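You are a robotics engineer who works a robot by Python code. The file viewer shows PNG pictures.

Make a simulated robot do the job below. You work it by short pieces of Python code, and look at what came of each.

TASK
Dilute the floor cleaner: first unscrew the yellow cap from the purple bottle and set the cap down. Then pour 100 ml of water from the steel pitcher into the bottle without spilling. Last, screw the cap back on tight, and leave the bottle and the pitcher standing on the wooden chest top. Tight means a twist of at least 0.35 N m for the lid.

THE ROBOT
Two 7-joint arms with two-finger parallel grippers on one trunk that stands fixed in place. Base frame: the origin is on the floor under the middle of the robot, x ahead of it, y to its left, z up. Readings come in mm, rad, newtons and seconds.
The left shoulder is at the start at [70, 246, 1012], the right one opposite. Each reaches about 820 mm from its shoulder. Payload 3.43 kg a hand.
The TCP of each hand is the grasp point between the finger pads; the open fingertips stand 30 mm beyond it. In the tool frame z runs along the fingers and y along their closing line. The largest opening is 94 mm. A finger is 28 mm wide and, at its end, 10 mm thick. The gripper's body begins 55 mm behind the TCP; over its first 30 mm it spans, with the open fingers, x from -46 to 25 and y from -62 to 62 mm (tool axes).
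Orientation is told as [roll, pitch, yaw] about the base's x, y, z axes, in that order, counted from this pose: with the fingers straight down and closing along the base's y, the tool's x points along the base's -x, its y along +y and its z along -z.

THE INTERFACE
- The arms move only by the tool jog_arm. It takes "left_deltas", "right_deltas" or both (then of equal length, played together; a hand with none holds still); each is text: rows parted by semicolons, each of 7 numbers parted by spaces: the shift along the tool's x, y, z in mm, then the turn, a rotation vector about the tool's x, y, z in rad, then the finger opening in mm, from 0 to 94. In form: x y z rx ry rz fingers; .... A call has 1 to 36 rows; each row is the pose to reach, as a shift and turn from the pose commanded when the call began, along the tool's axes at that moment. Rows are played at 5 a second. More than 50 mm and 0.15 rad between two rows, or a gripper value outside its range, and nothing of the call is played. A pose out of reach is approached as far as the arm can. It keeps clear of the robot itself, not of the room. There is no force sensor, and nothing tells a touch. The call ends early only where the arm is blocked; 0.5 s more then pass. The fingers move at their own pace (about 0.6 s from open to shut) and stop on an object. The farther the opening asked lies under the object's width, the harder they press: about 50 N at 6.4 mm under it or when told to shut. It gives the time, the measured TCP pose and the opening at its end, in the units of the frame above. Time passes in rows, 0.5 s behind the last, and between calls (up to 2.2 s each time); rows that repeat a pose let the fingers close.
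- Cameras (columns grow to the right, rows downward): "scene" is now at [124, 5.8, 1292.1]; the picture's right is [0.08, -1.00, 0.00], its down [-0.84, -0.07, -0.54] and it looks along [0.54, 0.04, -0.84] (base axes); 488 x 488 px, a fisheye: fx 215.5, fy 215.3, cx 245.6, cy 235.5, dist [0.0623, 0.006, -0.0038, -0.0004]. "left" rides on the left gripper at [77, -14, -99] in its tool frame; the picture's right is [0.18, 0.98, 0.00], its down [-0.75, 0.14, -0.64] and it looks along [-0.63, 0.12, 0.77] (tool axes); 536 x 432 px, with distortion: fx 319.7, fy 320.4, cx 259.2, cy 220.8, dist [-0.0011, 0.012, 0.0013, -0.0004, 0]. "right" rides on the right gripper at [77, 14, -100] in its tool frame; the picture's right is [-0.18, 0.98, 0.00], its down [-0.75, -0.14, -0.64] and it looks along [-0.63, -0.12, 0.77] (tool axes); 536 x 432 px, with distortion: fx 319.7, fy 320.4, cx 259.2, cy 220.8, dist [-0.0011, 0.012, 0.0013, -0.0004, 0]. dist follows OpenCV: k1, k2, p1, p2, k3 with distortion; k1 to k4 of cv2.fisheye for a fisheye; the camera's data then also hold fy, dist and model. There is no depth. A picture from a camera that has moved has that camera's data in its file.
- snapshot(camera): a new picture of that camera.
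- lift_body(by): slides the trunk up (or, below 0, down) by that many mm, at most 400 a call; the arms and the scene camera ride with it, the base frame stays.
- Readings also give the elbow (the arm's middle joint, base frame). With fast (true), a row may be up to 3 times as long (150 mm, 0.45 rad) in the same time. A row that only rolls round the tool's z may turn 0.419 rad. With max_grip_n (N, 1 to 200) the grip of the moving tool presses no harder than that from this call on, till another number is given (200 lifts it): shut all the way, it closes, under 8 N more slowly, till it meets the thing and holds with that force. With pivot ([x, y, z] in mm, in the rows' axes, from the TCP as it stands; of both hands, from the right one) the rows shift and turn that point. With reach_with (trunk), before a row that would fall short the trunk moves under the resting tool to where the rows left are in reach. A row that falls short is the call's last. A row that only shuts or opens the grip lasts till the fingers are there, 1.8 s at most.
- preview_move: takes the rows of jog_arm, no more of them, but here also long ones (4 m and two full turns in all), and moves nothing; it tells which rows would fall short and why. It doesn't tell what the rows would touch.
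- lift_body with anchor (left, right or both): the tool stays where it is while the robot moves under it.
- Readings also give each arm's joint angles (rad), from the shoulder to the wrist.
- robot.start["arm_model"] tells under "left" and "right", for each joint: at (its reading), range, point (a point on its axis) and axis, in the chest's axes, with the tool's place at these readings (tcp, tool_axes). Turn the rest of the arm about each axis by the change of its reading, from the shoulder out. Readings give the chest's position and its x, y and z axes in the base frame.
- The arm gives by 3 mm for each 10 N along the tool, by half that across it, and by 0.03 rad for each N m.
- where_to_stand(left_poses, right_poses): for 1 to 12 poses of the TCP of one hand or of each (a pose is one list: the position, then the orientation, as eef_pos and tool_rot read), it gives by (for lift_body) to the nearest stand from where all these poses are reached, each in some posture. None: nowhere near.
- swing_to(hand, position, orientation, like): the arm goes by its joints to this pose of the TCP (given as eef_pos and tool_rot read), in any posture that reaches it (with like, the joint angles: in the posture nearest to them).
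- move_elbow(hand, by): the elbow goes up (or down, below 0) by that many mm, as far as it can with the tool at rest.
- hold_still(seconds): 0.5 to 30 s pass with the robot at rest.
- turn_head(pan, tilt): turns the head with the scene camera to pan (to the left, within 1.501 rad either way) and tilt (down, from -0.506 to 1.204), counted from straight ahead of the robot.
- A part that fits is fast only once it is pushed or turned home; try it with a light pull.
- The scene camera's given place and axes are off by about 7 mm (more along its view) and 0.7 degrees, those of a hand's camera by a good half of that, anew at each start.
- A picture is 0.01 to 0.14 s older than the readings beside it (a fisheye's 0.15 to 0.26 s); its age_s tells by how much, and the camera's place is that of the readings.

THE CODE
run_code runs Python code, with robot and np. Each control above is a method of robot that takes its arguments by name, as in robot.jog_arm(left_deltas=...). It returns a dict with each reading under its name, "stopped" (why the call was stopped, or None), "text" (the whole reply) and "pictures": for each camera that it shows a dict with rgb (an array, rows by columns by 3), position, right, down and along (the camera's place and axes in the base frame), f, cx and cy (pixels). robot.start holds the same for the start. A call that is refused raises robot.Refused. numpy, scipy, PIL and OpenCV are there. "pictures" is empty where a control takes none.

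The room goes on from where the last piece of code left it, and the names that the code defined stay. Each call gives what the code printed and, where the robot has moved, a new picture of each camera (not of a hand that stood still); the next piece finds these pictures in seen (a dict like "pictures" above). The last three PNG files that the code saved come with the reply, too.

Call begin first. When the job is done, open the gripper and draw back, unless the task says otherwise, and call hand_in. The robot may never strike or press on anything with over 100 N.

Request:
begin()

```text
The code runs in /workdir/runs/start0.
time: 0.0
left_eef_pos: [477.3, 329.6, 1177.8]
left_tool_rot: [0.0, -0.001, -0.001]
left_opening: 93.8
left_joint angles: [2.93, 0.009, -0.239, 1.211, 0.777, -2.133, 0.506]
left_elbow: [158.0, 253.3, 1289.2]
right_eef_pos: [349.0, -79.1, 1199.8]
right_tool_rot: [-0.001, 0.001, 0.001]
right_opening: 94.4
right_joint angles: [2.728, 0.44, 1.279, 1.497, 1.658, 2.429, -3.0]
right_elbow: [191.7, -342.4, 1260.7]
trunk travel left (down, up): [-592.0, 248.0]
chest position: [0.1, 0.6, 1011.9]
chest axes: [[1.0, 0.0002, -0.0001], [-0.0002, 1.0, 0.0], [0.0001, 0.0, 1.0]]
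head pan, tilt: [0.077, 1.002]
at 0 s; pictures: scene, right, left
```

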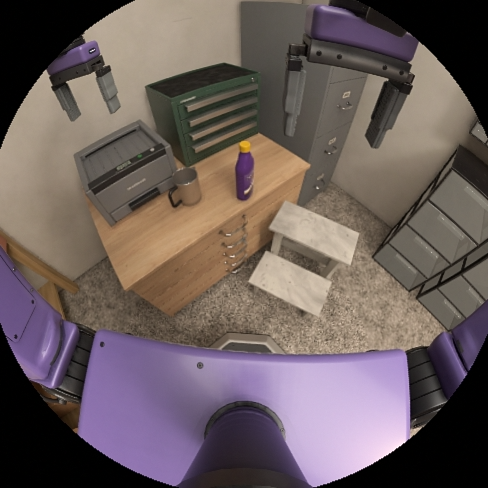

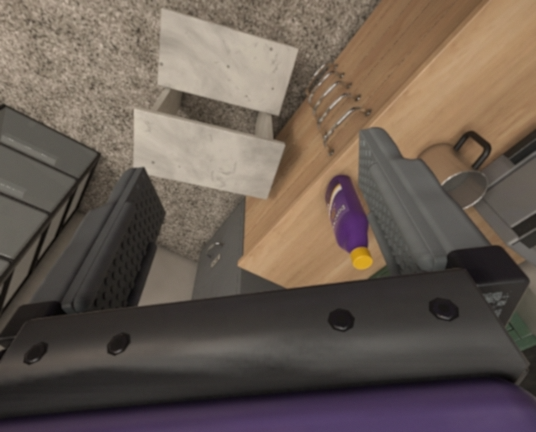

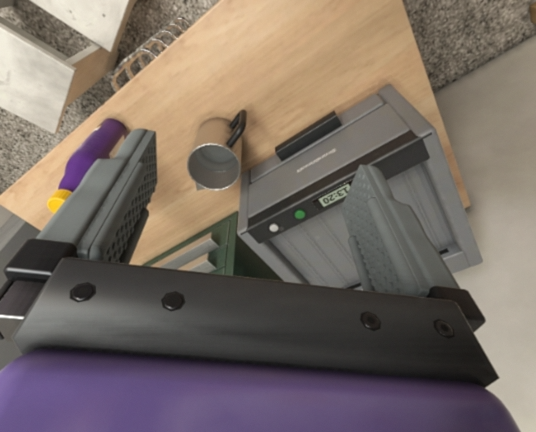

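```python
import cv2
from scipy.spatial.transform import Rotation as Rot
from PIL import Image
S=robot.start
print(S.keys())
for k,v in S['pictures'].items():
    print(k,{a:(b if a!='rgb' else b.shape) for a,b in v.items()})
print(S['arm_model'])
def big(rgb,name,box=None,s=3):
    im=Image.fromarray(rgb)
    if box: im=im.crop(box)
    im=im.resize((im.width*s,im.height*s),Image.BICUBIC); im.save(name)
P0=S['pictures']
big(P0['scene']['rgb'],'a.png',(60,50,330,320),4)
big(P0['left']['rgb'],'b.png',(0,50,300,300),3)
big(P0['right']['rgb'],'c.png',(230,80,536,320),3)
```

```text
dict_keys(['stopped', 'text', 'time', 'left_eef_pos', 'left_tool_rot', 'left_opening', 'left_joint angles', 'left_elbow', 'right_eef_pos', 'right_tool_rot', 'right_opening', 'right_joint angles', 'right_elbow', 'trunk travel left (down, up)', 'chest position', 'chest axes', 'head pan, tilt', 'pictures', 'arm_model'])
scene {'position': array([ 124. ,    5.8, 1292.1]), 'right': array([ 0.0775, -0.997 ,  0.    ]), 'down': array([-0.8397, -0.0653, -0.5391]), 'along': array([ 0.5375,  0.0418, -0.8423]), 'f': 215.5, 'cx': 245.6, 'cy': 235.5, 'fy': 215.3, 'dist': array([ 0.0623,  0.006 , -0.0038, -0.0004]), 'model': 'fisheye', 'age_s': 0.186, 'rgb': (488, 488, 3)}
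right {'position': array([ 273.5,  -65.6, 1297.6]), 'right': array([0.1823, 0.9832, 0.0015]), 'down': array([ 0.7535, -0.1407,  0.6422]), 'along': array([ 0.6317, -0.1159, -0.7665]), 'f': 319.7, 'cx': 259.2, 'cy': 220.8, 'fy': 320.4, 'dist': array([-0.0011,  0.012 ,  0.0013, -0.0004,  0.    ]), 'model': 'radial', 'age_s': 0.026, 'rgb': (432, 536, 3)}
left {'position': array([ 401.1,  315. , 1276.4]), 'right': array([-0.1841,  0.983 , -0.0019]), 'down': array([0.7535, 0.1423, 0.6418]), 'along': array([ 0.6311,  0.1167, -0.7669]), 'f': 319.7, 'cx': 259.2, 'cy': 220.8, 'fy': 320.4, 'dist': array([-0.0011,  0.012 ,  0.0013, -0.0004,  0.    ]), 'model': 'radial', 'age_s': 0.034, 'rgb': (432, 536, 3)}
{'left': {'at': [2.92988, 0.00942, -0.23946, 1.21213, 0.77737, -2.13244, 0.50615], 'range': [[-1.15192, 2.96706], [-0.40143, 2.56563], [-2.56563, 2.56563], [0.03491, 2.51327], [-2.86234, 2.86234], [-2.86234, 2.86234], [-3.00197, 3.00197]], 'point': [[69.9, 177.0, 0.1], [69.9, 246.2, 0.1], [88.1, 247.1, 85.0], [158.9, 256.0, 277.0], [257.9, 277.9, 322.4], [476.8, 329.2, 356.5], [476.9, 329.2, 301.5]], 'axis': [[0.0, -1.0, 0.0], [-0.9777, 0.0, 0.2101], [-0.2101, -0.0094, -0.9776], [-0.2338, 0.9714, 0.0409], [-0.9627, -0.2253, -0.15], [-0.4202, -0.7574, 0.4998], [-0.0009, -0.0001, 1.0]], 'slides': [False, False, False, False, False, False, False], 'tcp': [477.0, 329.2, 166.5], 'tool_axes': [[-1.0, -0.0001, -0.0009], [-0.0001, 1.0, 0.0], [0.0009, 0.0001, -1.0]]}, 'right': {'at': [2.72708, 0.44, 1.27898, 1.49714, 1.65806, 2.4295, -3.00022], 'range': [[-1.15192, 2.96706], [-0.40143, 2.56563], [-2.56563, 2.56563], [0.03491, 2.51327], [-2.86234, 2.86234], [-2.86234, 2.86234], [-3.00197, 3.00197]], 'point': [[69.9, -177.1, 0.1], [69.9, -246.3, 0.1], [101.5, -283.3, 72.0], [188.0, -344.0,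 247.5], [246.4, -269.3, 305.4], [349.5, -79.9, 377.7], [349.4, -79.9, 322.7]], 'axis': [[0.0, -1.0, 0.0], [0.9154, 0.0, -0.4026], [0.3642, -0.426, 0.8282], [-0.8273, 0.2603, 0.4978], [0.4532, 0.8328, 0.3178], [-0.122, 0.8576, -0.4996], [-0.0003, 0.0006, -1.0]], 'slides': [False, False, False, False, False, False, False], 'tcp': [349.4, -79.8, 187.7], 'tool_axes': [[-1.0, 0.0002, 0.0003], [0.0002, 1.0, 0.0006], [-0.0003, 0.0006, -1.0]]}}
at 0 s; pictures: a.png, b.png, c.png
```

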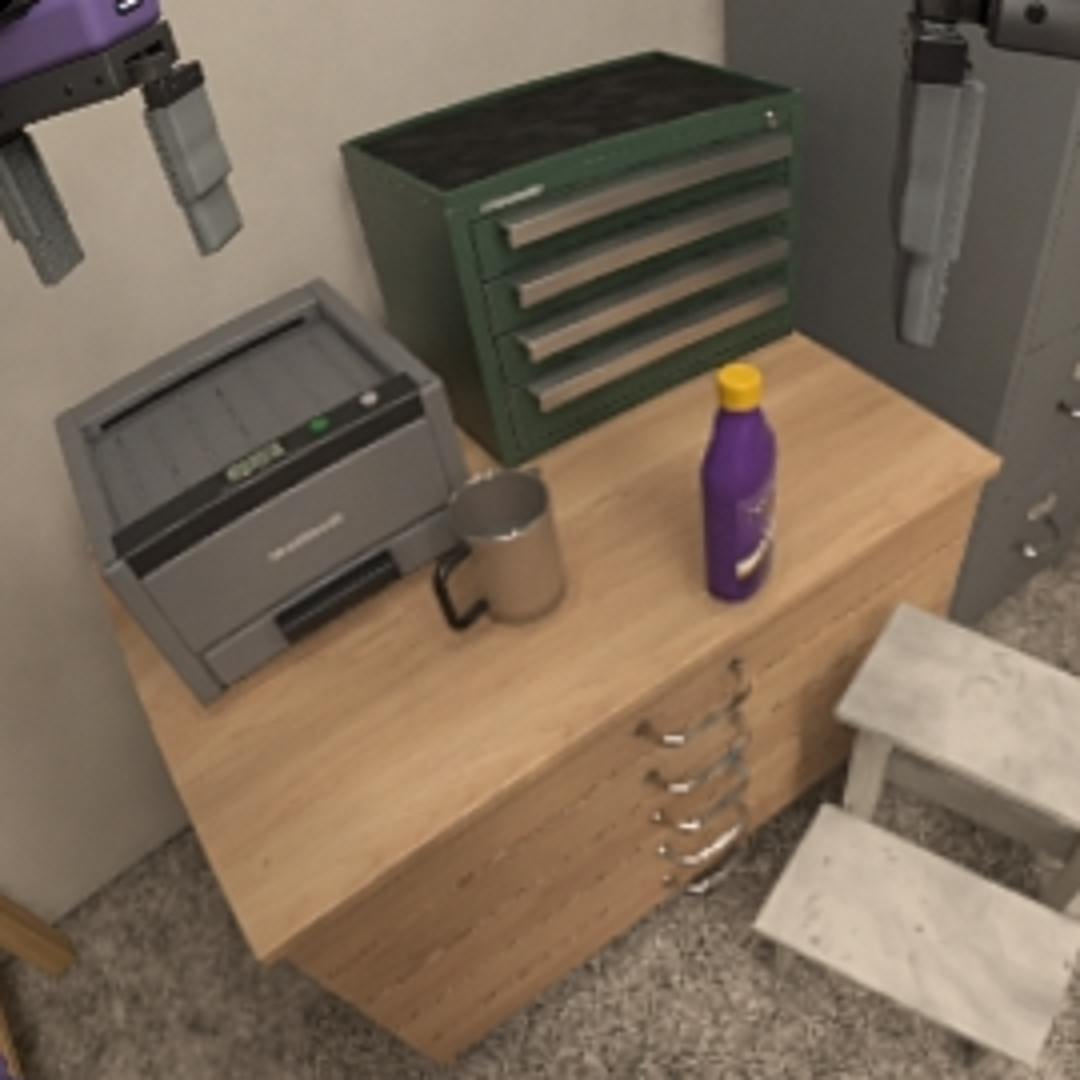

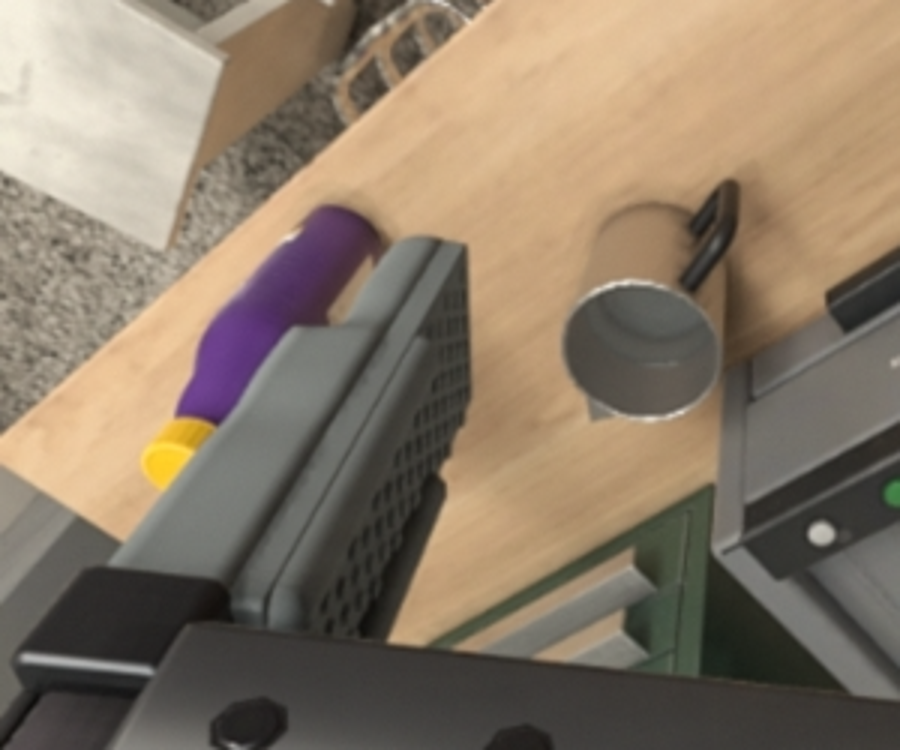

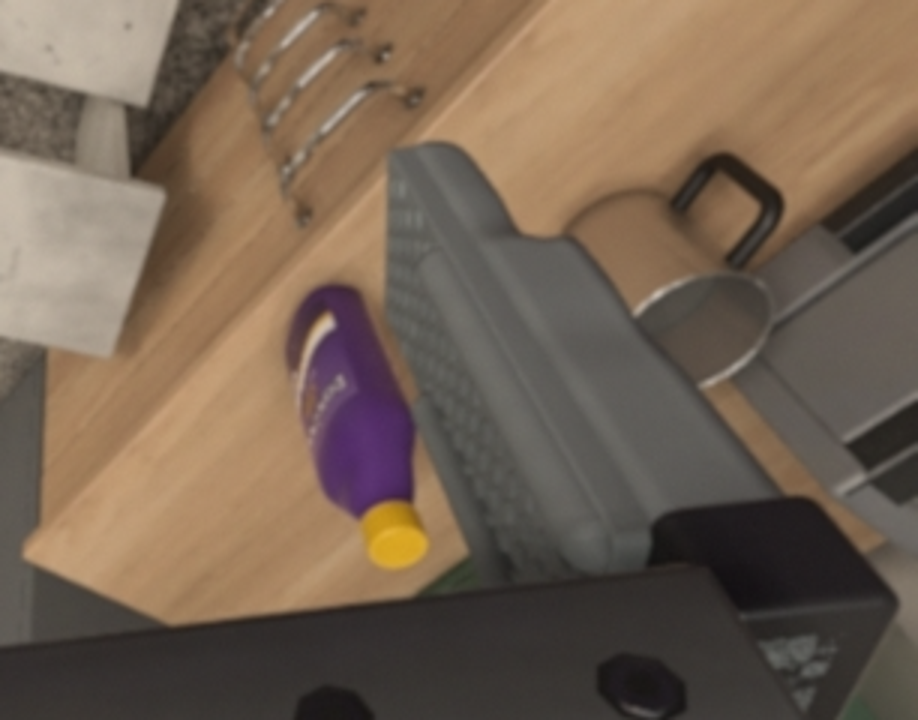

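```python
def Kof(c): return np.array([[c['f'],0,c['cx']],[0,c.get('fy',c['f']),c['cy']],[0,0,1.]])
def Rc(c):
    M=np.array([c['right'],c['down'],c['along']]).T
    u,s,vt=np.linalg.svd(M); return u@vt
def ray(c,u,v):
    p=np.array([[[u,v]]],float)
    if c['model']=='fisheye': q=cv2.fisheye.undistortPoints(p,Kof(c),np.array(c['dist'],float))
    else: q=cv2.undistortPoints(p,Kof(c),np.array(c['dist'],float))
    d=Rc(c)@np.array([q[0,0,0],q[0,0,1],1]); return np.array(c['position'],float),d/np.linalg.norm(d)
def proj(c,P):
    P=np.atleast_2d(np.array(P,float)); q=(P-c['position'])@Rc(c)
    if c['model']=='fisheye':
        r=np.hypot(q[:,0],q[:,1]); th=np.arctan2(r,q[:,2]); k=c['dist']
        td=th*(1+k[0]*th**2+k[1]*th**4+k[2]*th**6+k[3]*th**8)
        return np.c_[c['f']*td*q[:,0]/r+c['cx'],c['fy']*td*q[:,1]/r+c['cy']]
    o,_=cv2.projectPoints(q.reshape(-1,1,3),np.zeros(3),np.zeros(3),Kof(c),np.array(c['dist'],float))
    return o.reshape(-1,2)
def tri(*obs):
    A=np.zeros((3,3));b=np.zeros(3);rs=[]
    for c,u,v in obs:
        o,d=ray(c,u,v);M=np.eye(3)-np.outer(d,d);A+=M;b+=M@o;rs.append((o,d))
    X=np.linalg.solve(A,b)
    return X.round(1),[round(float(np.linalg.norm(np.cross(X-o,d))),1) for o,d in rs]
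def onz(c,u,v,z):
    o,d=ray(c,u,v); return (o+d*(z-o[2])/d[2]).round(1)
np.set_printoptions(suppress=True,precision=3,linewidth=150)
sc,L,R=P0['scene'],P0['left'],P0['right']
def s_(x,y): return (sc,60+x/4-.375,50+y/4-.375)
def l_(x,y): return (L,x/3-.33,50+y/3-.33)
def r_(x,y): return (R,230+x/3-.33,80+y/3-.33)
print('cap top',tri(s_(740,377),l_(172,465),r_(397,546)))
print('corner FR',tri(s_(1000,460),r_(24,550),l_(-3,440)))
print('pitcher rim c',tri(s_(500,503),l_(642,350),r_(700,330)))
print('spout',tri(s_(538,469),l_(591,421)))
print('handle',tri(s_(458,625),l_(730,187),r_(722,160)))
print('handle top',tri(s_(440,575),l_(728,232),r_(775,205)))
X,_=tri(s_(1000,460),r_(24,550))
for n,p in dict(FL=(263,960),BR=(796,333),prFL=(208,705),tbFL=(510,465),botbase=(735,598),pbase=(520,620)).items():
    print(n,onz(*s_(*p),X[2]))
```

```text
cap top (array([765.5,  53.7, 868.6]), [5.4, 1.7, 5.1])
corner FR (array([1001. , -258.2,  609.4]), [10.8, 10.1, 7.1])
pitcher rim c (array([722.1, 285.3, 748.5]), [3.4, 2.0, 2.9])
spout (array([775.3, 259.6, 752.8]), [1.6, 1.6])
handle (array([643.4, 326.6, 659. ]), [4.4, 1.3, 4.2])
handle top (array([645. , 327.5, 726.7]), [4.9, 2.1, 4.7])
FL [290.3 426.5 642.3]
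BR [1233.1   18.   642.3]
prFL [542.9 594.3 642.3]
tbFL [913.5 349.2 642.3]
botbase [712.5  60.6 642.3]
pbase [669.2 275.5 642.3]
at 0 s; pictures: none, as the robot has not moved
```

```python
from scipy.optimize import least_squares
R0=np.diag([-1.,1,-1])
def rpy2R(r): return Rot.from_euler('xyz',r).as_matrix()@R0
def R2rpy(M): return Rot.from_matrix(M@R0).as_euler('xyz')
AM=S['arm_model']
def fk(h,q,cz=1012.,full=False):
    m=AM[h];Rr=np.eye(3);t=np.zeros(3);pts=[]
    for i in range(7):
        p=np.array(m['point'][i]);a=np.array(m['axis'][i]);a=a/np.linalg.norm(a)
        pts.append(Rr@p+t+[0,0,cz])
        Ri=Rot.from_rotvec(a*(q[i]-m['at'][i])).as_matrix()
        t=Rr@(p-Ri@p)+t;Rr=Rr@Ri
    P=Rr@np.array(m['tcp'])+t+[0,0,cz];M=Rr@np.array(m['tool_axes']).T
    return (P,M,np.array(pts)) if full else (P,M)
def ik(h,P,M,cz,q0,w=0.02):
    rg=np.array(AM[h]['range']);q0=np.clip(q0,rg[:,0]+.021,rg[:,1]-.021)
    def f(q):
        p,m=fk(h,q,cz);return np.r_[(p-P),200*Rot.from_matrix(m@M.T).as_rotvec(),w*10*(q-q0)]
    r=least_squares(f,q0,bounds=(rg[:,0]+.02,rg[:,1]-.02),max_nfev=60)
    return r.x,np.linalg.norm(r.fun[:6])
def ikall(h,P,M,cz,n=16):
    rg=np.array(AM[h]['range']);out=[]
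    rs=np.random.RandomState(0)
    for i in range(n):
        q,e=ik(h,P,M,cz,rs.uniform(rg[:,0],rg[:,1]))
        if e<1: out.append(q)
    return out
def frame(z,x):
    z=np.array(z,float);z/=np.linalg.norm(z);x=np.array(x,float);x=x-z*(x@z);x/=np.linalg.norm(x)
    return np.c_[x,np.cross(z,x),z]
ST={'last':S}
CMD={h:[np.array(S[h+'_eef_pos'],float),rpy2R(S[h+'_tool_rot']),94.] for h in('left','right')}
def meas(h): r=ST['last'];return np.array(r[h+'_eef_pos'],float),rpy2R(r[h+'_tool_rot'])
def upd(r):
    ST['last']={**ST['last'],**r};return r
def sync(h):
    CMD[h][0],CMD[h][1]=meas(h)
def rep(*hs):
    r=ST['last']
    for h in hs or('left','right'):
        p,m=meas(h)
        print(h,p,np.array(r[h+'_tool_rot']),'open',r[h+'_opening'],'q',np.array(r[h+'_joint angles']),'elb',r[h+'_elbow'],'err',(p-CMD[h][0]).round(1),Rot.from_matrix(m@CMD[h][1].T).as_rotvec().round(3))
    print('t',r['time'],'cz',r['chest position'][2],'stopped',r['stopped'])
def rows(h,poses):
    P,M,_=CMD[h];out=[]
    for p,m,g in poses:
        d=M.T@(np.array(p)-P);rv=Rot.from_matrix(M.T@m).as_rotvec()
        out.append('%.2f %.2f %.2f %.4f %.4f %.4f %.2f'%(*d,*rv,g))
    return '; '.join(out)
def play(h,poses,**kw):
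    for i in range(0,len(poses),36):
        ch=poses[i:i+36]
        r=upd(robot.jog_arm(**{h+'_deltas':rows(h,ch)},**kw))
        if r['stopped']:
            print('STOPPED',r['text']);sync(h);return r
        CMD[h]=[np.array(ch[-1][0],float),ch[-1][1],ch[-1][2]]
    return r
def line(a,b,v=30,w=0.1,ease=False,n=None):
    rv=Rot.from_matrix(b[1]@a[1].T).as_rotvec();d=np.array(b[0])-a[0]
    k=1.57 if ease else 1
    n=n or max(1,int(np.ceil(k*max(np.linalg.norm(d)/v,np.linalg.norm(rv)/w))))
    ss=np.arange(1,n+1)/n
    if ease: ss=(1-np.cos(np.pi*ss))/2
    return [(a[0]+d*s,Rot.from_rotvec(rv*s).as_matrix()@a[1],b[2]) for s in ss]
def move(h,P=None,M=None,g=None,v=30,w=0.1,ease=False,**kw):
    c=CMD[h];b=(c[0] if P is None else np.array(P,float),c[1] if M is None else M,c[2] if g is None else g)
    return play(h,line(c,b,v,w,ease),**kw)
def prev(h,poses):
    r=robot.preview_move(**{h+'_deltas':rows(h,poses)});print(r['text'])
def snap(c):
    return robot.snapshot(camera=c)['pictures'][c]
for h in('left','right'):
    p,m,pts=fk(h,S[h+'_joint angles'],1012,True);print(p,pts,np.linalg.norm(pts[3]-pts[1]),np.linalg.norm(pts[5]-pts[3]))
print('tb top',tri(s_(448,192),(L,248,244)))
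print('printer top corner',tri(s_(440,382),l_(718,550)))
print('printer top corner2',tri(s_(105,570),(L,436,128)))
for n,p in dict(FL=(263,960),FR=(1000,460),BR=(796,333),prFL=(208,705),tbFL=(510,465),botbase=(735,598),pbase=(520,620)).items():
    print(n,onz(*s_(*p),630))
```

```text
[ 477.052  329.055 1178.945] [[  69.9    177.    1012.1  ]
 [  69.9    246.2   1012.1  ]
 [  88.09   247.064 1097.003]
 [ 158.871  255.865 1289.014]
 [ 257.828  277.681 1334.548]
 [ 476.716  328.833 1368.945]
 [ 476.855  328.898 1313.945]] 291.01657596205615 335.7661411002747
[ 349.334  -79.795 1199.997] [[  69.9   -177.1   1012.1  ]
 [  69.9   -246.3   1012.1  ]
 [ 101.434 -283.3   1084.029]
 [ 187.772 -344.    1259.609]
 [ 246.12  -269.31  1317.574]
 [ 349.16   -79.924 1389.997]
 [ 349.14   -79.916 1334.997]] 291.03206011083375 335.83195209426316
tb top (array([ 668.1,  300.1, 1049.5]), [58.8, 58.8])
printer top corner (array([795.7, 349.4, 841.9]), [1.4, 1.4])
printer top corner2 (array([541.4, 592. , 848. ]), [1.1, 1.1])
FL [293.5 434.5 630. ]
FR [ 987.4 -245.4  630. ]
BR [1254.    18.3  630. ]
prFL [550.8 605.4 630. ]
tbFL [928.5 355.7 630. ]
botbase [723.6  61.6 630. ]
pbase [679.5 280.6 630. ]
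at 0 s; pictures: none, as the robot has not moved
```

```python
r=upd(robot.lift_body(by=-180)); print(r['text'])
sync('left');sync('right')
r=upd(robot.turn_head(pan=0.25,tilt=0.7))
V={}
for c in('scene','left','right'): V['a_'+c]=snap(c)
big(V['a_scene']['rgb'],'a.png',(130,120,370,360),4)
```

```text
time: 2.7
left_eef_pos: [476.7, 330.4, 998.0]
left_tool_rot: [0.0, -0.003, -0.001]
left_opening: 93.8
left_joint angles: [2.929, 0.01, -0.241, 1.208, 0.78, -2.136, 0.508]
left_elbow: [157.2, 254.3, 1107.7]
right_eef_pos: [349.5, -80.3, 1020.1]
right_tool_rot: [-0.001, 0.001, 0.001]
right_opening: 94.4
right_joint angles: [2.728, 0.438, 1.278, 1.494, 1.656, 2.433, -3.004]
right_elbow: [187.8, -343.3, 1079.0]
trunk travel left (down, up): [-412.0, 428.0]
chest position: [-0.5, -0.7, 831.5]
chest axes: [[1.0, 0.0, 0.0001], [0.0, 1.0, 0.0], [-0.0001, 0.0, 1.0]]
head pan, tilt: [0.077, 1.002]
at 4 s; pictures: scene, right, left, a.png
```

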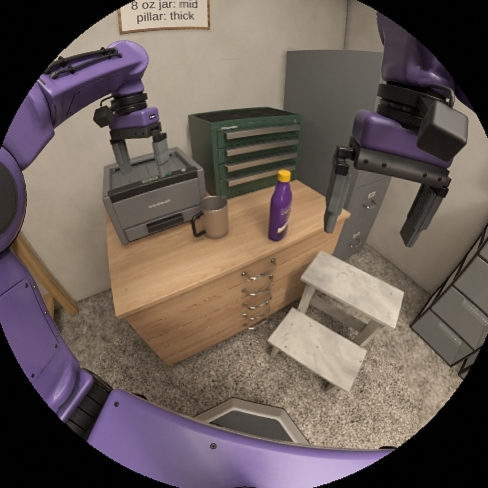

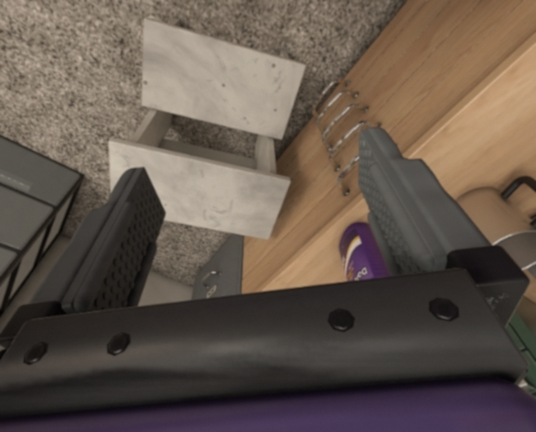

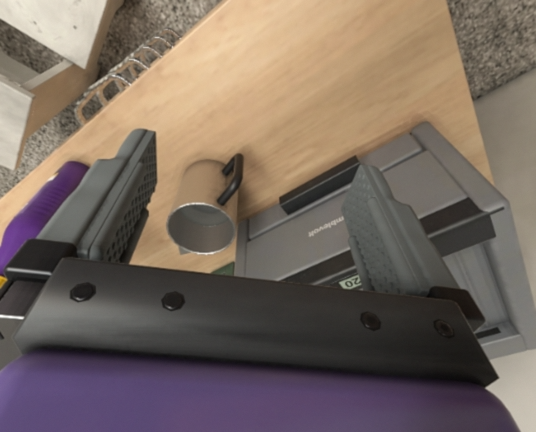

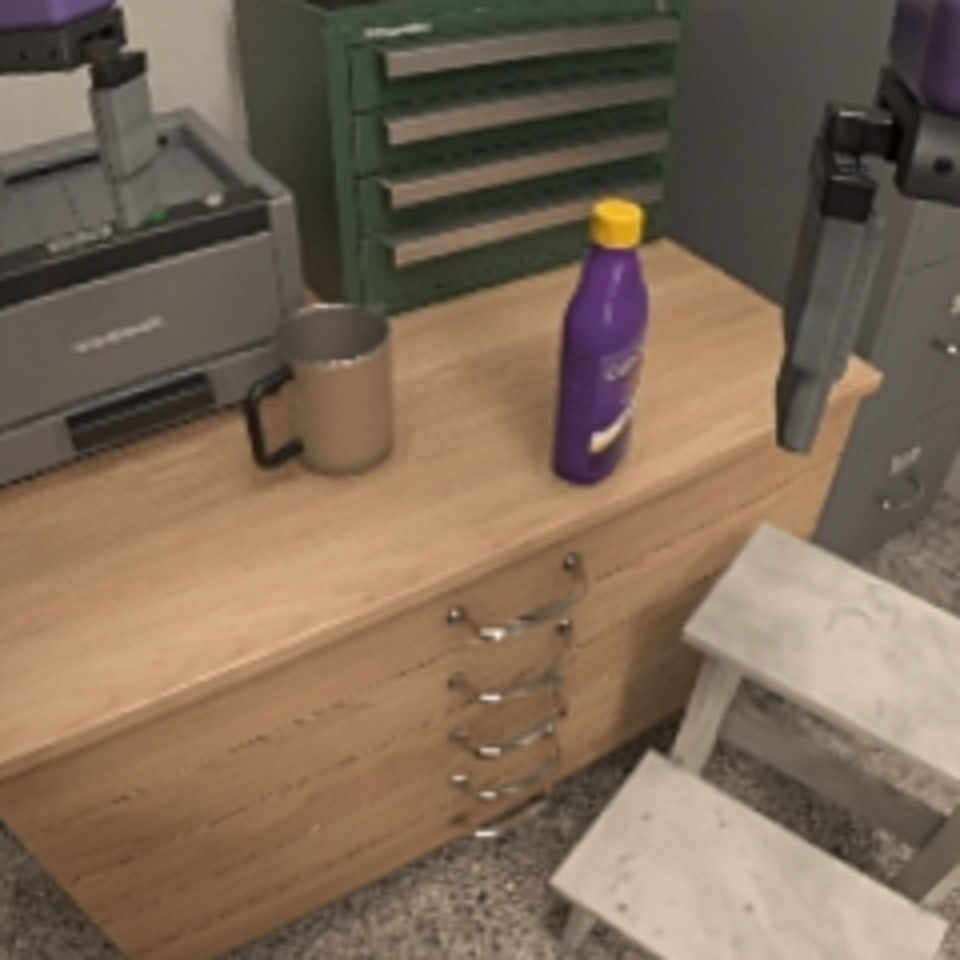

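```python
def hz(yaw,pitch=0.,camtop=True):
    # tool pointing along yaw (deg), pitched down by pitch (deg); camera side up
    y,p=np.radians([yaw,pitch]);z=np.array([np.cos(y)*np.cos(p),np.sin(y)*np.cos(p),-np.sin(p)])
    x=np.array([np.cos(y)*np.sin(p),np.sin(y)*np.sin(p),np.cos(p)])
    return frame(z,x if camtop else -x)
def show(h,P,M,cz,n=14):
    sols=ikall(h,np.array(P,float),M,cz,n)
    print(h,P,cz,len(sols))
    for q in sols: print('   ',q.round(2),fk(h,q,cz,True)[2][3].round(0))
show('left',[645,327,700],hz(-28,10),832)
show('left',[600,330,900],hz(-28,45),832)
show('right',[765,54,730],hz(20,10),832)
show('right',[560,230,730],hz(50,10),832)
```

```text
left [645, 327, 700] 832 12
    [ 1.48  1.31  1.41  1.72  0.77 -0.12  0.78] [172. 518. 818.]
    [ 1.07  1.3   1.88  1.72 -0.35 -0.1   1.8 ] [165. 518. 790.]
    [ 1.17  1.31  1.76  1.72 -0.03 -0.09  1.5 ] [167. 518. 797.]
    [ 1.31  1.31  1.6   1.72  0.4  -0.1   1.11] [169. 519. 807.]
    [ 2.12 -0.14 -0.61  1.72 -1.22  1.67 -2.87] [329. 222. 963.]
    [ 1.93  1.25  0.87  1.72  1.34 -0.24  0.39] [182. 514. 853.]
    [ 1.5   1.31  1.37  1.72 -2.38  0.13 -2.47] [172. 518. 819.]
    [-1.13  1.92 -2.38  1.72 -1.86  0.28 -2.92] [186. 512. 863.]
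    [ 1.85  1.27  0.97  1.72 -1.98  0.21 -2.82] [180. 515. 846.]
    [ 0.54 -0.13 -2.55  1.72 -1.88 -1.59  2.62] [239. 226. 596.]
    [ 0.78  1.26  2.23  1.72  2.08  0.16 -0.84] [161. 515. 766.]
    [ 1.91  1.25  0.89  1.72 -1.93  0.24 -2.86] [182. 514. 851.]
left [600, 330, 900] 832 9
    [ 1.91  1.17  1.72  1.58  1.32  1.47 -0.45] [201. 501. 883.]
    [ 2.73  0.99  0.63  1.58  1.95  1.07 -0.47] [161. 479. 980.]
    [ 2.89  0.78  0.29  1.59 -0.29 -0.9   2.98] [ 149.  443. 1031.]
    [ 2.55 -0.38 -0.89  1.59 -2.12  1.55 -1.93] [ 240.  160. 1052.]
    [ 2.28  1.15  1.26  1.58  1.53  1.32 -0.43] [185. 499. 918.]
    [ 1.91  1.17  1.71  1.59 -0.97 -1.47 -2.74] [201. 501. 884.]
    [-1.02  1.97 -1.69  1.59 -0.92 -1.38 -2.79] [192. 501. 903.]
    [ 1.82  1.16  1.84  1.59 -1.   -1.51 -2.72] [206. 500. 874.]
    [ 2.8  -0.09 -0.5   1.58 -2.41  1.16 -1.68] [ 192.  234. 1096.]
right [765, 54, 730] 832 7
    [ 1.31  0.11  1.8   1.01 -0.11  0.65  1.06] [ 353. -248.  763.]
    [1.68 0.07 1.13 1.01 0.01 0.61 1.71] [ 360. -239.  852.]
    [ 1.71  0.05  1.07  1.01 -2.82 -0.6  -1.06] [ 359. -235.  860.]
    [ 2.03 -0.38  0.19  1.01 -2.83 -0.49 -0.05] [ 322. -133.  924.]
    [ 0.95 -0.14  2.55  1.01 -0.26  0.64  0.33] [ 315. -188.  686.]
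    [ 1.59  0.1   1.3   1.01 -2.84 -0.62 -1.28] [ 361. -247.  830.]
    [ 1.26  0.09  1.88  1.01 -0.13  0.65  0.98] [ 350. -245.  753.]
right [560, 230, 730] 832 8
    [ 1.23  0.06  1.73  1.48 -0.02  0.66  0.92] [ 346. -235.  740.]
    [ 2.19 -0.31  0.72  1.48 -0.37  0.69  2.68] [ 303. -139.  970.]
    [ 1.74  0.    1.2   1.48 -0.19  0.62  1.8 ] [ 357. -220.  871.]
    [ 1.3   0.07  1.66  1.48 -2.84 -0.65 -1.78] [ 351. -237.  757.]
    [ 1.3   0.07  1.66  1.48 -2.84 -0.65 -1.78] [ 351. -237.  757.]
    [ 0.52 -0.38  2.49  1.48 -0.01  0.84 -0.36] [ 221. -122.  617.]
    [ 1.28  0.07  1.68  1.48 -2.84 -0.65 -1.82] [ 349. -237.  751.]
    [ 1.11  0.03  1.86  1.48 -2.79 -0.68 -2.07] [ 334. -228.  712.]
at 4 s; pictures: none, as the robot has not moved
```

```python
def qnow(h): return np.array(ST['last'][h+'_joint angles'])
def cznow(): return ST['last']['chest position'][2]
def swingcheck(h,P,M,like):
    q,e=ik(h,np.array(P,float),M,cznow(),np.array(like));print(q.round(2),round(e,2))
    for s in np.linspace(0,1,7):
        p,m,pts=fk(h,qnow(h)*(1-s)+q*s,cznow(),True);print('  tcp',p.round(0),'cam',(p+m@[77,0,-99]).round(0),'wr',pts[5].round(0),'el',pts[3].round(0))
    return q
def swing(h,P,M,like):
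    r=upd(robot.swing_to(hand=h,position=[float(x) for x in P],orientation=[float(x) for x in R2rpy(M)],like=[float(x) for x in like]))
    if r['stopped']: print(r['text']);sync(h)
    else: CMD[h][0]=np.array(P,float);CMD[h][1]=M
    rep(h)
ql=swingcheck('left',[560,330,980],hz(-28,45),[2.73,0.99,0.63,1.58,1.95,1.07,-0.47])
qr=swingcheck('right',[560,-80,900],hz(25,10),[1.9,0.3,1.13,1.5,0.01,0.61,1.71])
qr2=swingcheck('right',[560,-80,900],hz(25,10),[1.9,0.3,1.13,1.5,2.8,-0.61,-1.2])
```

```text
[ 2.85  1.    0.71  1.54  1.88  1.32 -0.51] 0.0
  tcp [477. 330. 998.] cam [ 400.  329. 1097.] wr [ 477.  329. 1188.] el [ 159.  256. 1109.]
  tcp [ 563.  243. 1010.] cam [ 454.  283. 1058.] wr [ 491.  346. 1153.] el [ 162.  299. 1103.]
  tcp [ 626.  223. 1081.] cam [ 503.  245. 1079.] wr [ 497.  354. 1126.] el [ 163.  340. 1091.]
  tcp [ 665.  276. 1128.] cam [ 542.  251. 1123.] wr [ 495.  359. 1110.] el [ 162.  380. 1074.]
  tcp [ 674.  345. 1104.] cam [ 569.  291. 1146.] wr [ 485.  365. 1104.] el [ 157.  416. 1051.]
  tcp [ 642.  366. 1033.] cam [ 574.  329. 1131.] wr [ 467.  375. 1107.] el [ 150.  450. 1024.]
  tcp [560. 330. 980.] cam [ 546.  337. 1104.] wr [ 441.  393. 1114.] el [141. 479. 992.]
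[2.31 0.88 1.12 2.17 0.37 0.82 1.33] 0.0
  tcp [ 350.  -80. 1019.] cam [ 273.  -80. 1118.] wr [ 350.  -80. 1209.] el [ 188. -344. 1079.]
  tcp [ 430. -113.  984.] cam [ 342.  -60. 1056.] wr [ 375.  -95. 1165.] el [ 202. -364. 1063.]
  tcp [ 497. -138.  963.] cam [ 422.  -54. 1018.] wr [ 393. -110. 1119.] el [ 214. -384. 1044.]
  tcp [ 547. -147.  949.] cam [ 482.  -59. 1009.] wr [ 404. -124. 1071.] el [ 222. -402. 1025.]
  tcp [ 576. -139.  937.] cam [ 506.  -71. 1016.] wr [ 407. -136. 1023.] el [ 228. -420. 1004.]
  tcp [ 581. -114.  922.] cam [ 499.  -91. 1015.] wr [ 402. -148.  977.] el [ 231. -437.  982.]
  tcp [560. -80. 900.] cam [ 484. -116.  993.] wr [ 390. -159.  933.] el [ 230. -453.  960.]
[ 2.95  0.24  0.32  2.12  2.84 -0.53  0.22] 22.01
  tcp [ 350.  -80. 1019.] cam [ 273.  -80. 1118.] wr [ 350.  -80. 1209.] el [ 188. -344. 1079.]
  tcp [405. -61. 971.] cam [ 315.  -40. 1055.] wr [ 371.  -67. 1157.] el [ 184. -336. 1084.]
  tcp [452. -38. 928.] cam [ 360.   -5. 1008.] wr [ 389.  -68. 1105.] el [ 179. -329. 1088.]
  tcp [490. -21. 896.] cam [407.  14. 983.] wr [ 404.  -81. 1054.] el [ 174. -322. 1093.]
  tcp [523. -19. 879.] cam [452.   4. 980.] wr [ 413. -106. 1007.] el [ 167. -316. 1097.]
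  tcp [552. -38. 880.] cam [487. -46. 987.] wr [ 415. -139.  966.] el [ 160. -310. 1101.]
  tcp [570. -83. 896.] cam [ 499. -126.  990.] wr [ 409. -177.  930.] el [ 152. -305. 1105.]
at 4 s; pictures: none, as the robot has not moved
```

```python
swing('left',[560,330,980],hz(-28,45),ql)
swing('right',[560,-80,900],hz(25,10),qr)
for c in('scene','left','right'): V['b_'+c]=snap(c)
```

```text
left [560.5 331.1 980.2] [0.003 0.791 2.658] open 93.8 q [ 2.854  1.002  0.712  1.548  1.873  1.316 -0.499] elb [140.9, 480.6, 986.3] err [0.5 1.1 0.2] [-0.004 -0.004  0.003]
t 8.1 cz 830.7 stopped None
right [560.  -79.3 900.7] [ 0.012  1.397 -2.695] open 94.4 q [2.311 0.88  1.119 2.166 0.363 0.829 1.339] elb [227.2, -450.4, 960.1] err [0.  0.7 0.7] [-0.002 -0.002 -0.002]
t 12.8 cz 831.0 stopped None
at 13 s; pictures: scene, right, left
```

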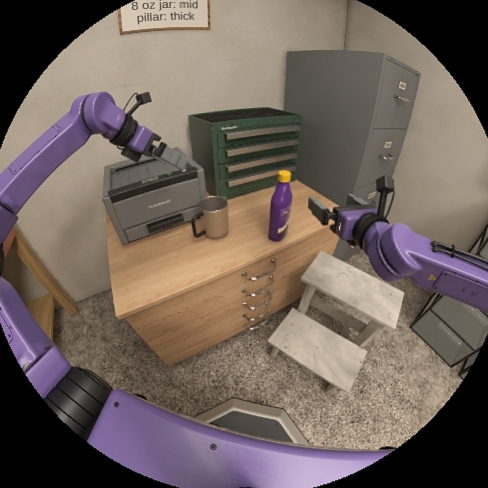

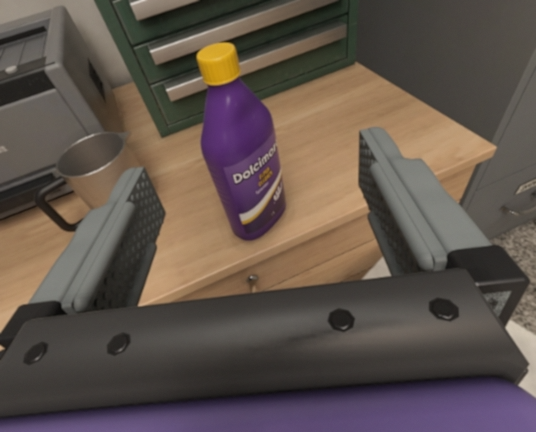

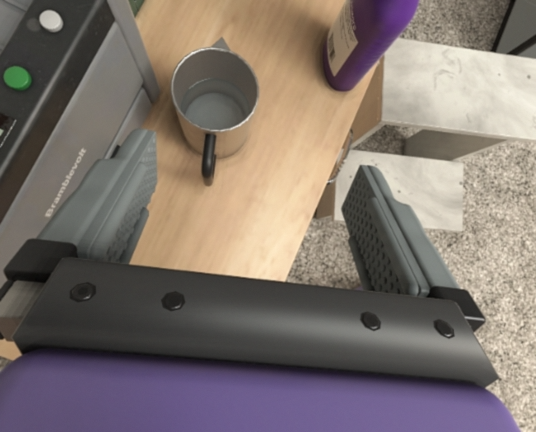

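```python
move('left',[640,305,840],hz(-28,40),ease=True);rep('left')
V['c_left']=snap('left')
move('right',[640,-10,850],hz(25,0),ease=True);rep('right')
V['c_right']=snap('right')
big(V['c_left']['rgb'],'a.png',(130,0,380,250),4)
big(V['b_left']['rgb'],'b.png',(150,20,310,200),5)
```

```text
left [641.3 304.8 839.1] [0.001 0.87  2.656] open 93.8 q [ 2.4    1.044  0.86   1.606  1.801  0.855 -0.319] elb [194.1, 484.9, 941.2] err [ 1.3 -0.2 -0.9] [0.001 0.003 0.002]
t 15.0 cz 832.5 stopped None
right [640.6  -9.6 851.4] [-0.945  1.566  2.63 ] open 94.4 q [ 1.939  0.578  1.215  1.836 -0.201  0.894  1.653] elb [311.4, -378.0, 917.1] err [0.6 0.4 1.4] [ 0.002  0.004 -0.003]
t 16.9 cz 832.5 stopped None
at 17 s; pictures: scene, right, left, a.png, b.png
```

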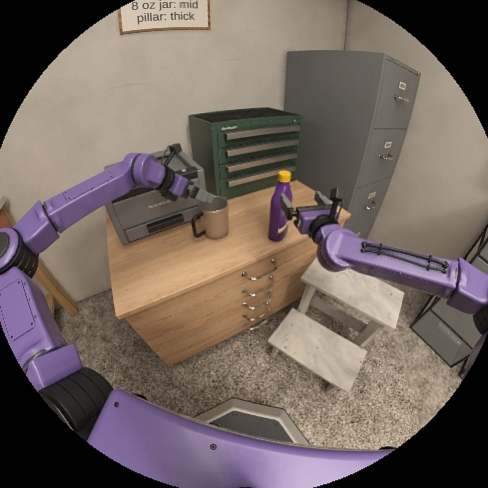

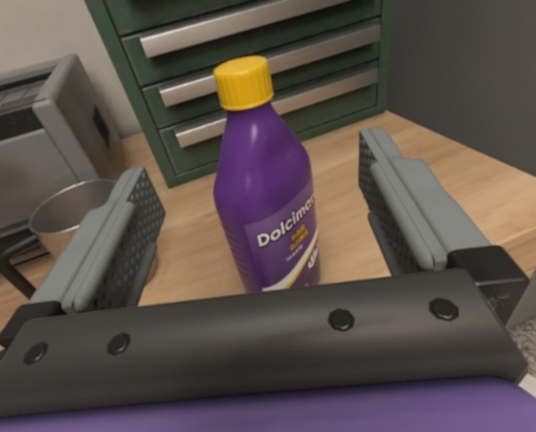

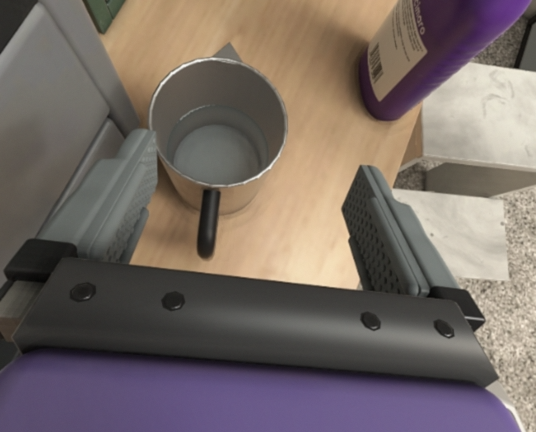

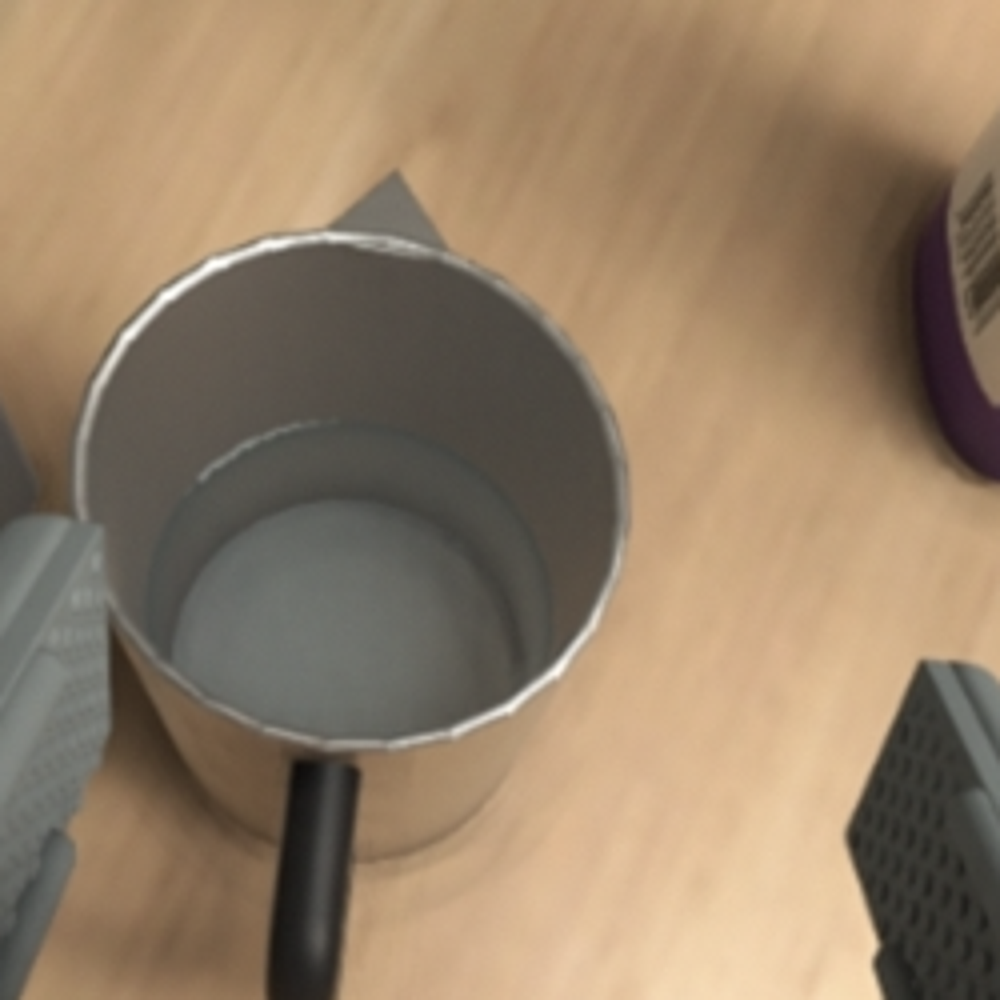

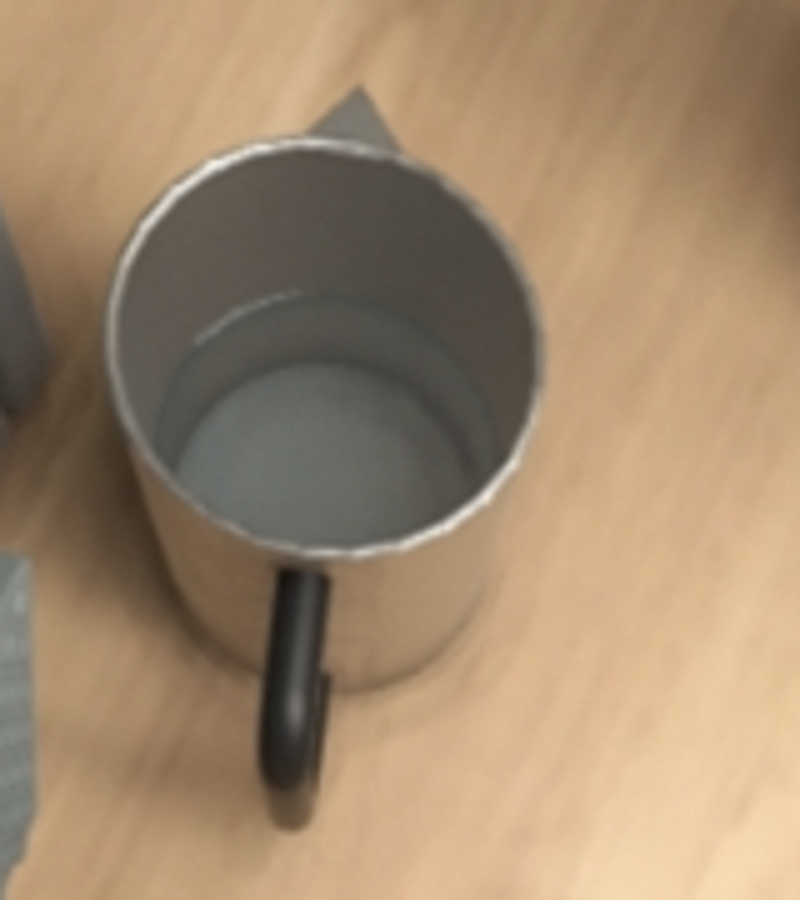

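```python
def rollz(M,a): return M@Rot.from_rotvec([0,0,np.radians(a)]).as_matrix()
def view(h,name):
    c=snap(h);c['tool']=meas(h);V[name]=c;return c
plan=[([690,280,850],hz(-28,48)),([640,260,860],hz(5,40)),([600,250,800],hz(10,15)),([560,300,760],hz(-10,0)),([580,360,780],rollz(hz(-40,10),25)),([620,350,860],rollz(hz(-55,35),0)),([600,330,880],rollz(hz(-30,30),-35))]
for i,(p,m) in enumerate(plan):
    r=move('left',p,m,ease=True,w=0.12)
    if r['stopped']: break
    upd(robot.hold_still(seconds=0.5))
    view('left','L%d'%i)
rep('left')
def sheet(names,fn,cols=3):
    ims=[V[n]['rgb'] for n in names]
    while len(ims)%cols: ims.append(ims[0]*0)
    Image.fromarray(np.vstack([np.hstack(ims[i:i+cols]) for i in range(0,len(ims),cols)])).save(fn)
sheet([n for n in V if n[0]=='L'],'a.png')
```

```text
left [595.2 354.9 812.6] [-0.601  1.119  1.709] open 93.8 q [ 1.689 -0.377 -1.59   1.667 -1.791  2.852  3.018] elb [347.6, 167.9, 860.3] err [ -4.8  24.9 -67.4] [ 0.548 -0.604 -0.623]
t 32.4 cz 827.3 stopped None
at 32 s; pictures: scene, left, a.png
```

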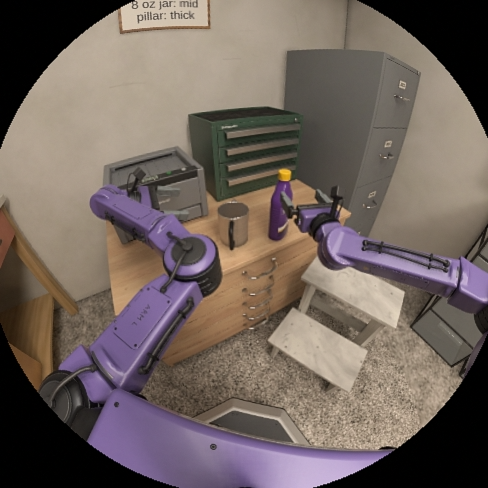

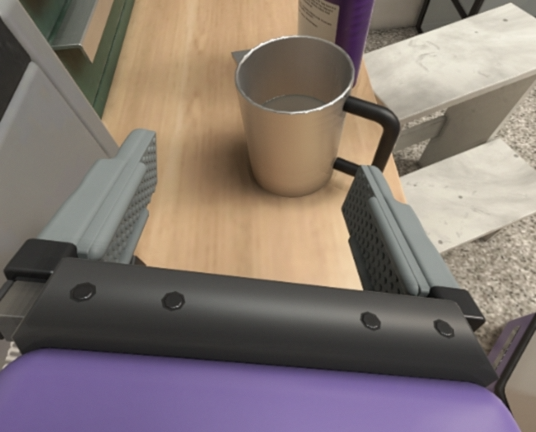

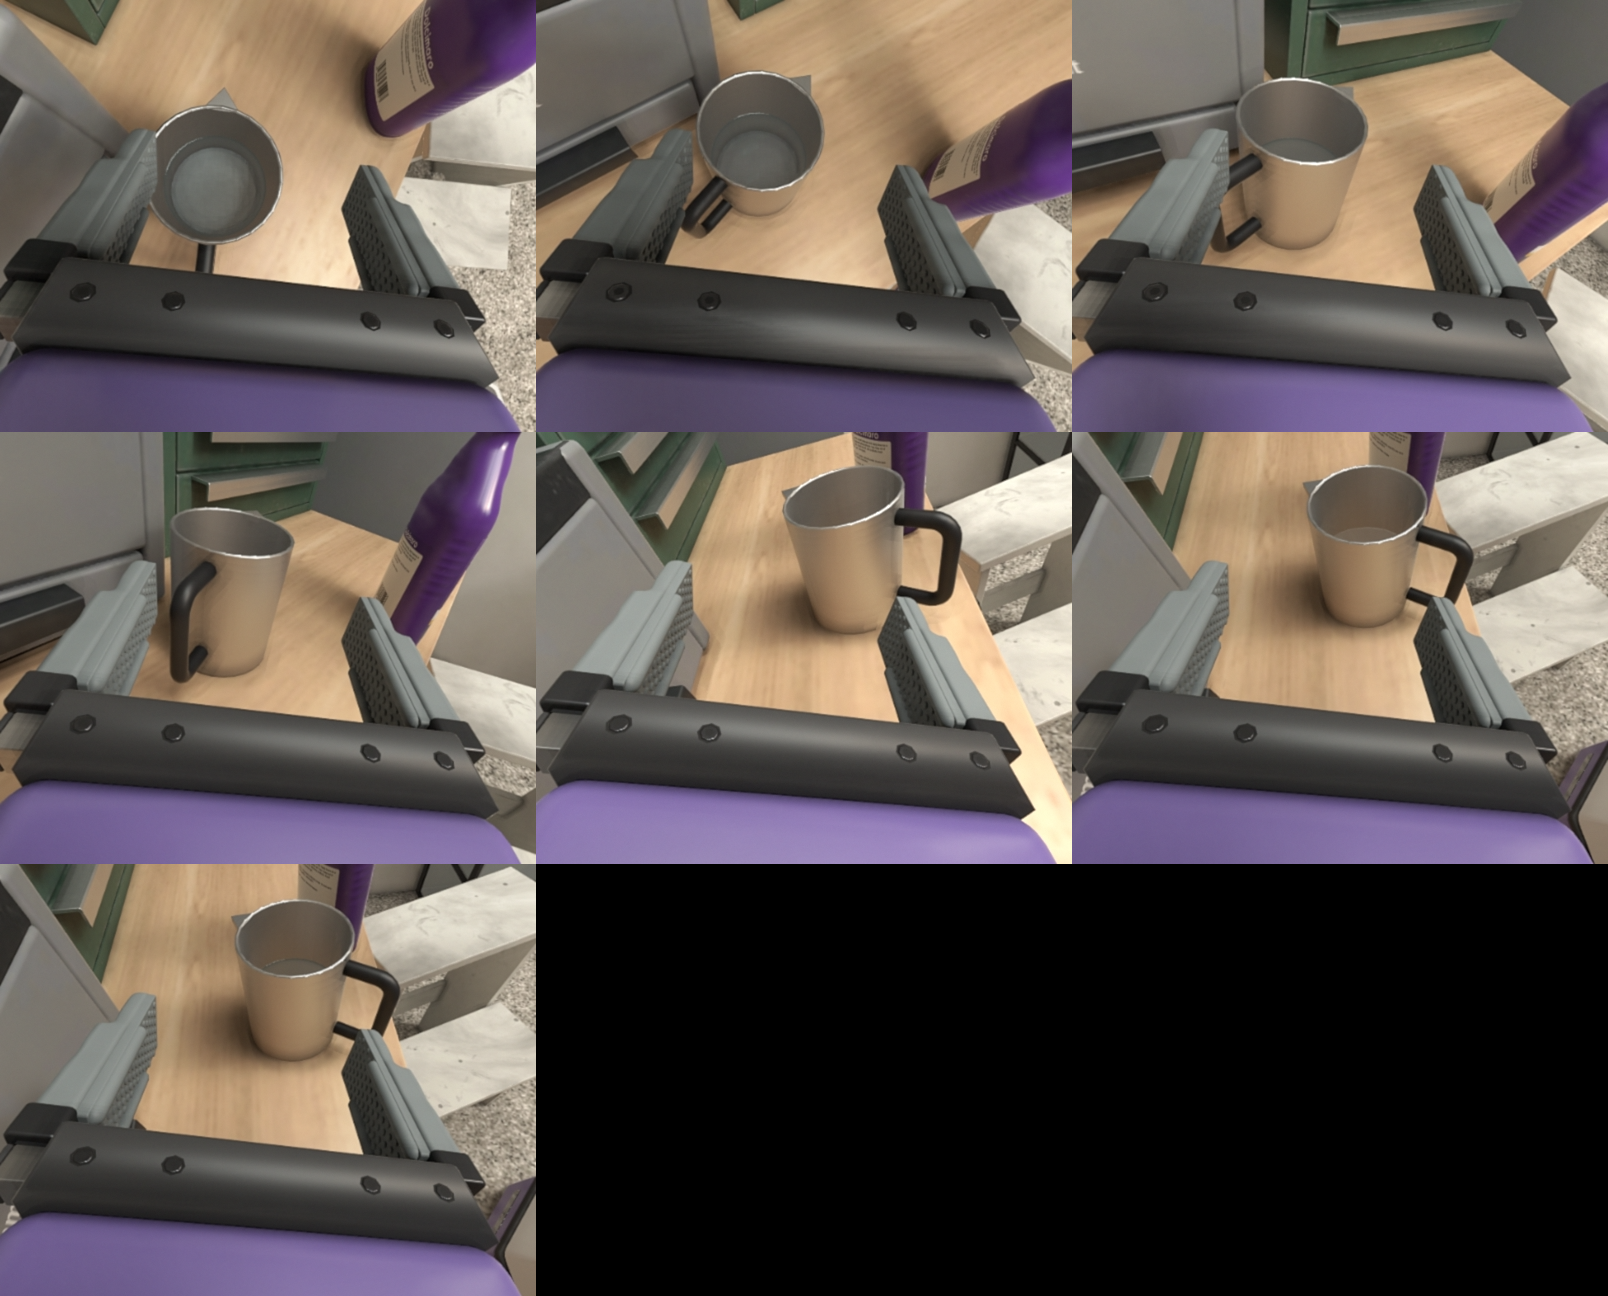

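```python
print(r['text'])
for n in ['L%d'%i for i in range(7)]: print(n,V[n]['tool'][0],V[n]['tool'][1][:,2],V[n]['tool'][1][:,0])
V['d_scene']=snap('scene')
a=V['a_scene']['rgb'][130:300,90:330];b=V['d_scene']['rgb'][130:300,90:330]
big(np.vstack([a,b]),'a.png',None,4)
big(V['L5']['rgb'],'b.png',(100,0,420,260),3)
big(V['L4']['rgb'],'c.png',(100,0,450,280),3)
```

```text
time: 31.8
left_eef_pos: [595.3, 355.1, 812.4]
left_tool_rot: [-0.601, 1.119, 1.711]
left_opening: 93.8
left_joint angles: [1.689, -0.377, -1.592, 1.667, -1.789, 2.852, 3.019]
left_elbow: [347.6, 167.9, 860.3]
left hand out of reach, approached as far as the arm can: row 3 (row 3: joint 2, 6, 7 at its end (1 is at the shoulder); short by 3.0 mm and 0.105 rad)
right_eef_pos: [640.0, -10.4, 849.9]
right_tool_rot: [-0.891, 1.568, 2.682]
right_opening: 94.4
right_joint angles: [1.95, 0.579, 1.216, 1.836, -0.183, 0.888, 1.646]
right_elbow: [313.4, -380.9, 914.3]
left joints allow a turn about the tool's z of: [6.283, 0.0]
trunk travel left (down, up): [-407.0, 433.0]
chest position: [0.4, 0.4, 827.3]
chest axes: [[1.0, 0.0001, -0.0002], [-0.0001, 1.0, -0.0001], [0.0002, 0.0001, 1.0]]
head pan, tilt: [0.251, 0.702]
L0 [687.9 281.  849.8] [ 0.594 -0.314 -0.74 ] [ 0.653 -0.349  0.672]
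L1 [640.1 260.8 859.8] [ 0.761  0.068 -0.646] [0.643 0.055 0.764]
L2 [600.  248.9 800.2] [ 0.953  0.165 -0.256] [0.252 0.045 0.967]
L3 [559.1 299.8 760.4] [ 0.985 -0.173 -0.006] [ 0.005 -0.002  1.   ]
L4 [579.9 358.8 778.7] [ 0.756 -0.631 -0.172] [-0.149 -0.422  0.894]
L5 [595.2 354.7 813.7] [ 0.657 -0.659 -0.365] [ 0.058 -0.438  0.897]
L6 [595.2 354.9 812.6] [ 0.662 -0.657 -0.36 ] [ 0.06  -0.432  0.9  ]
at 32 s; pictures: a.png, b.png, c.png
```

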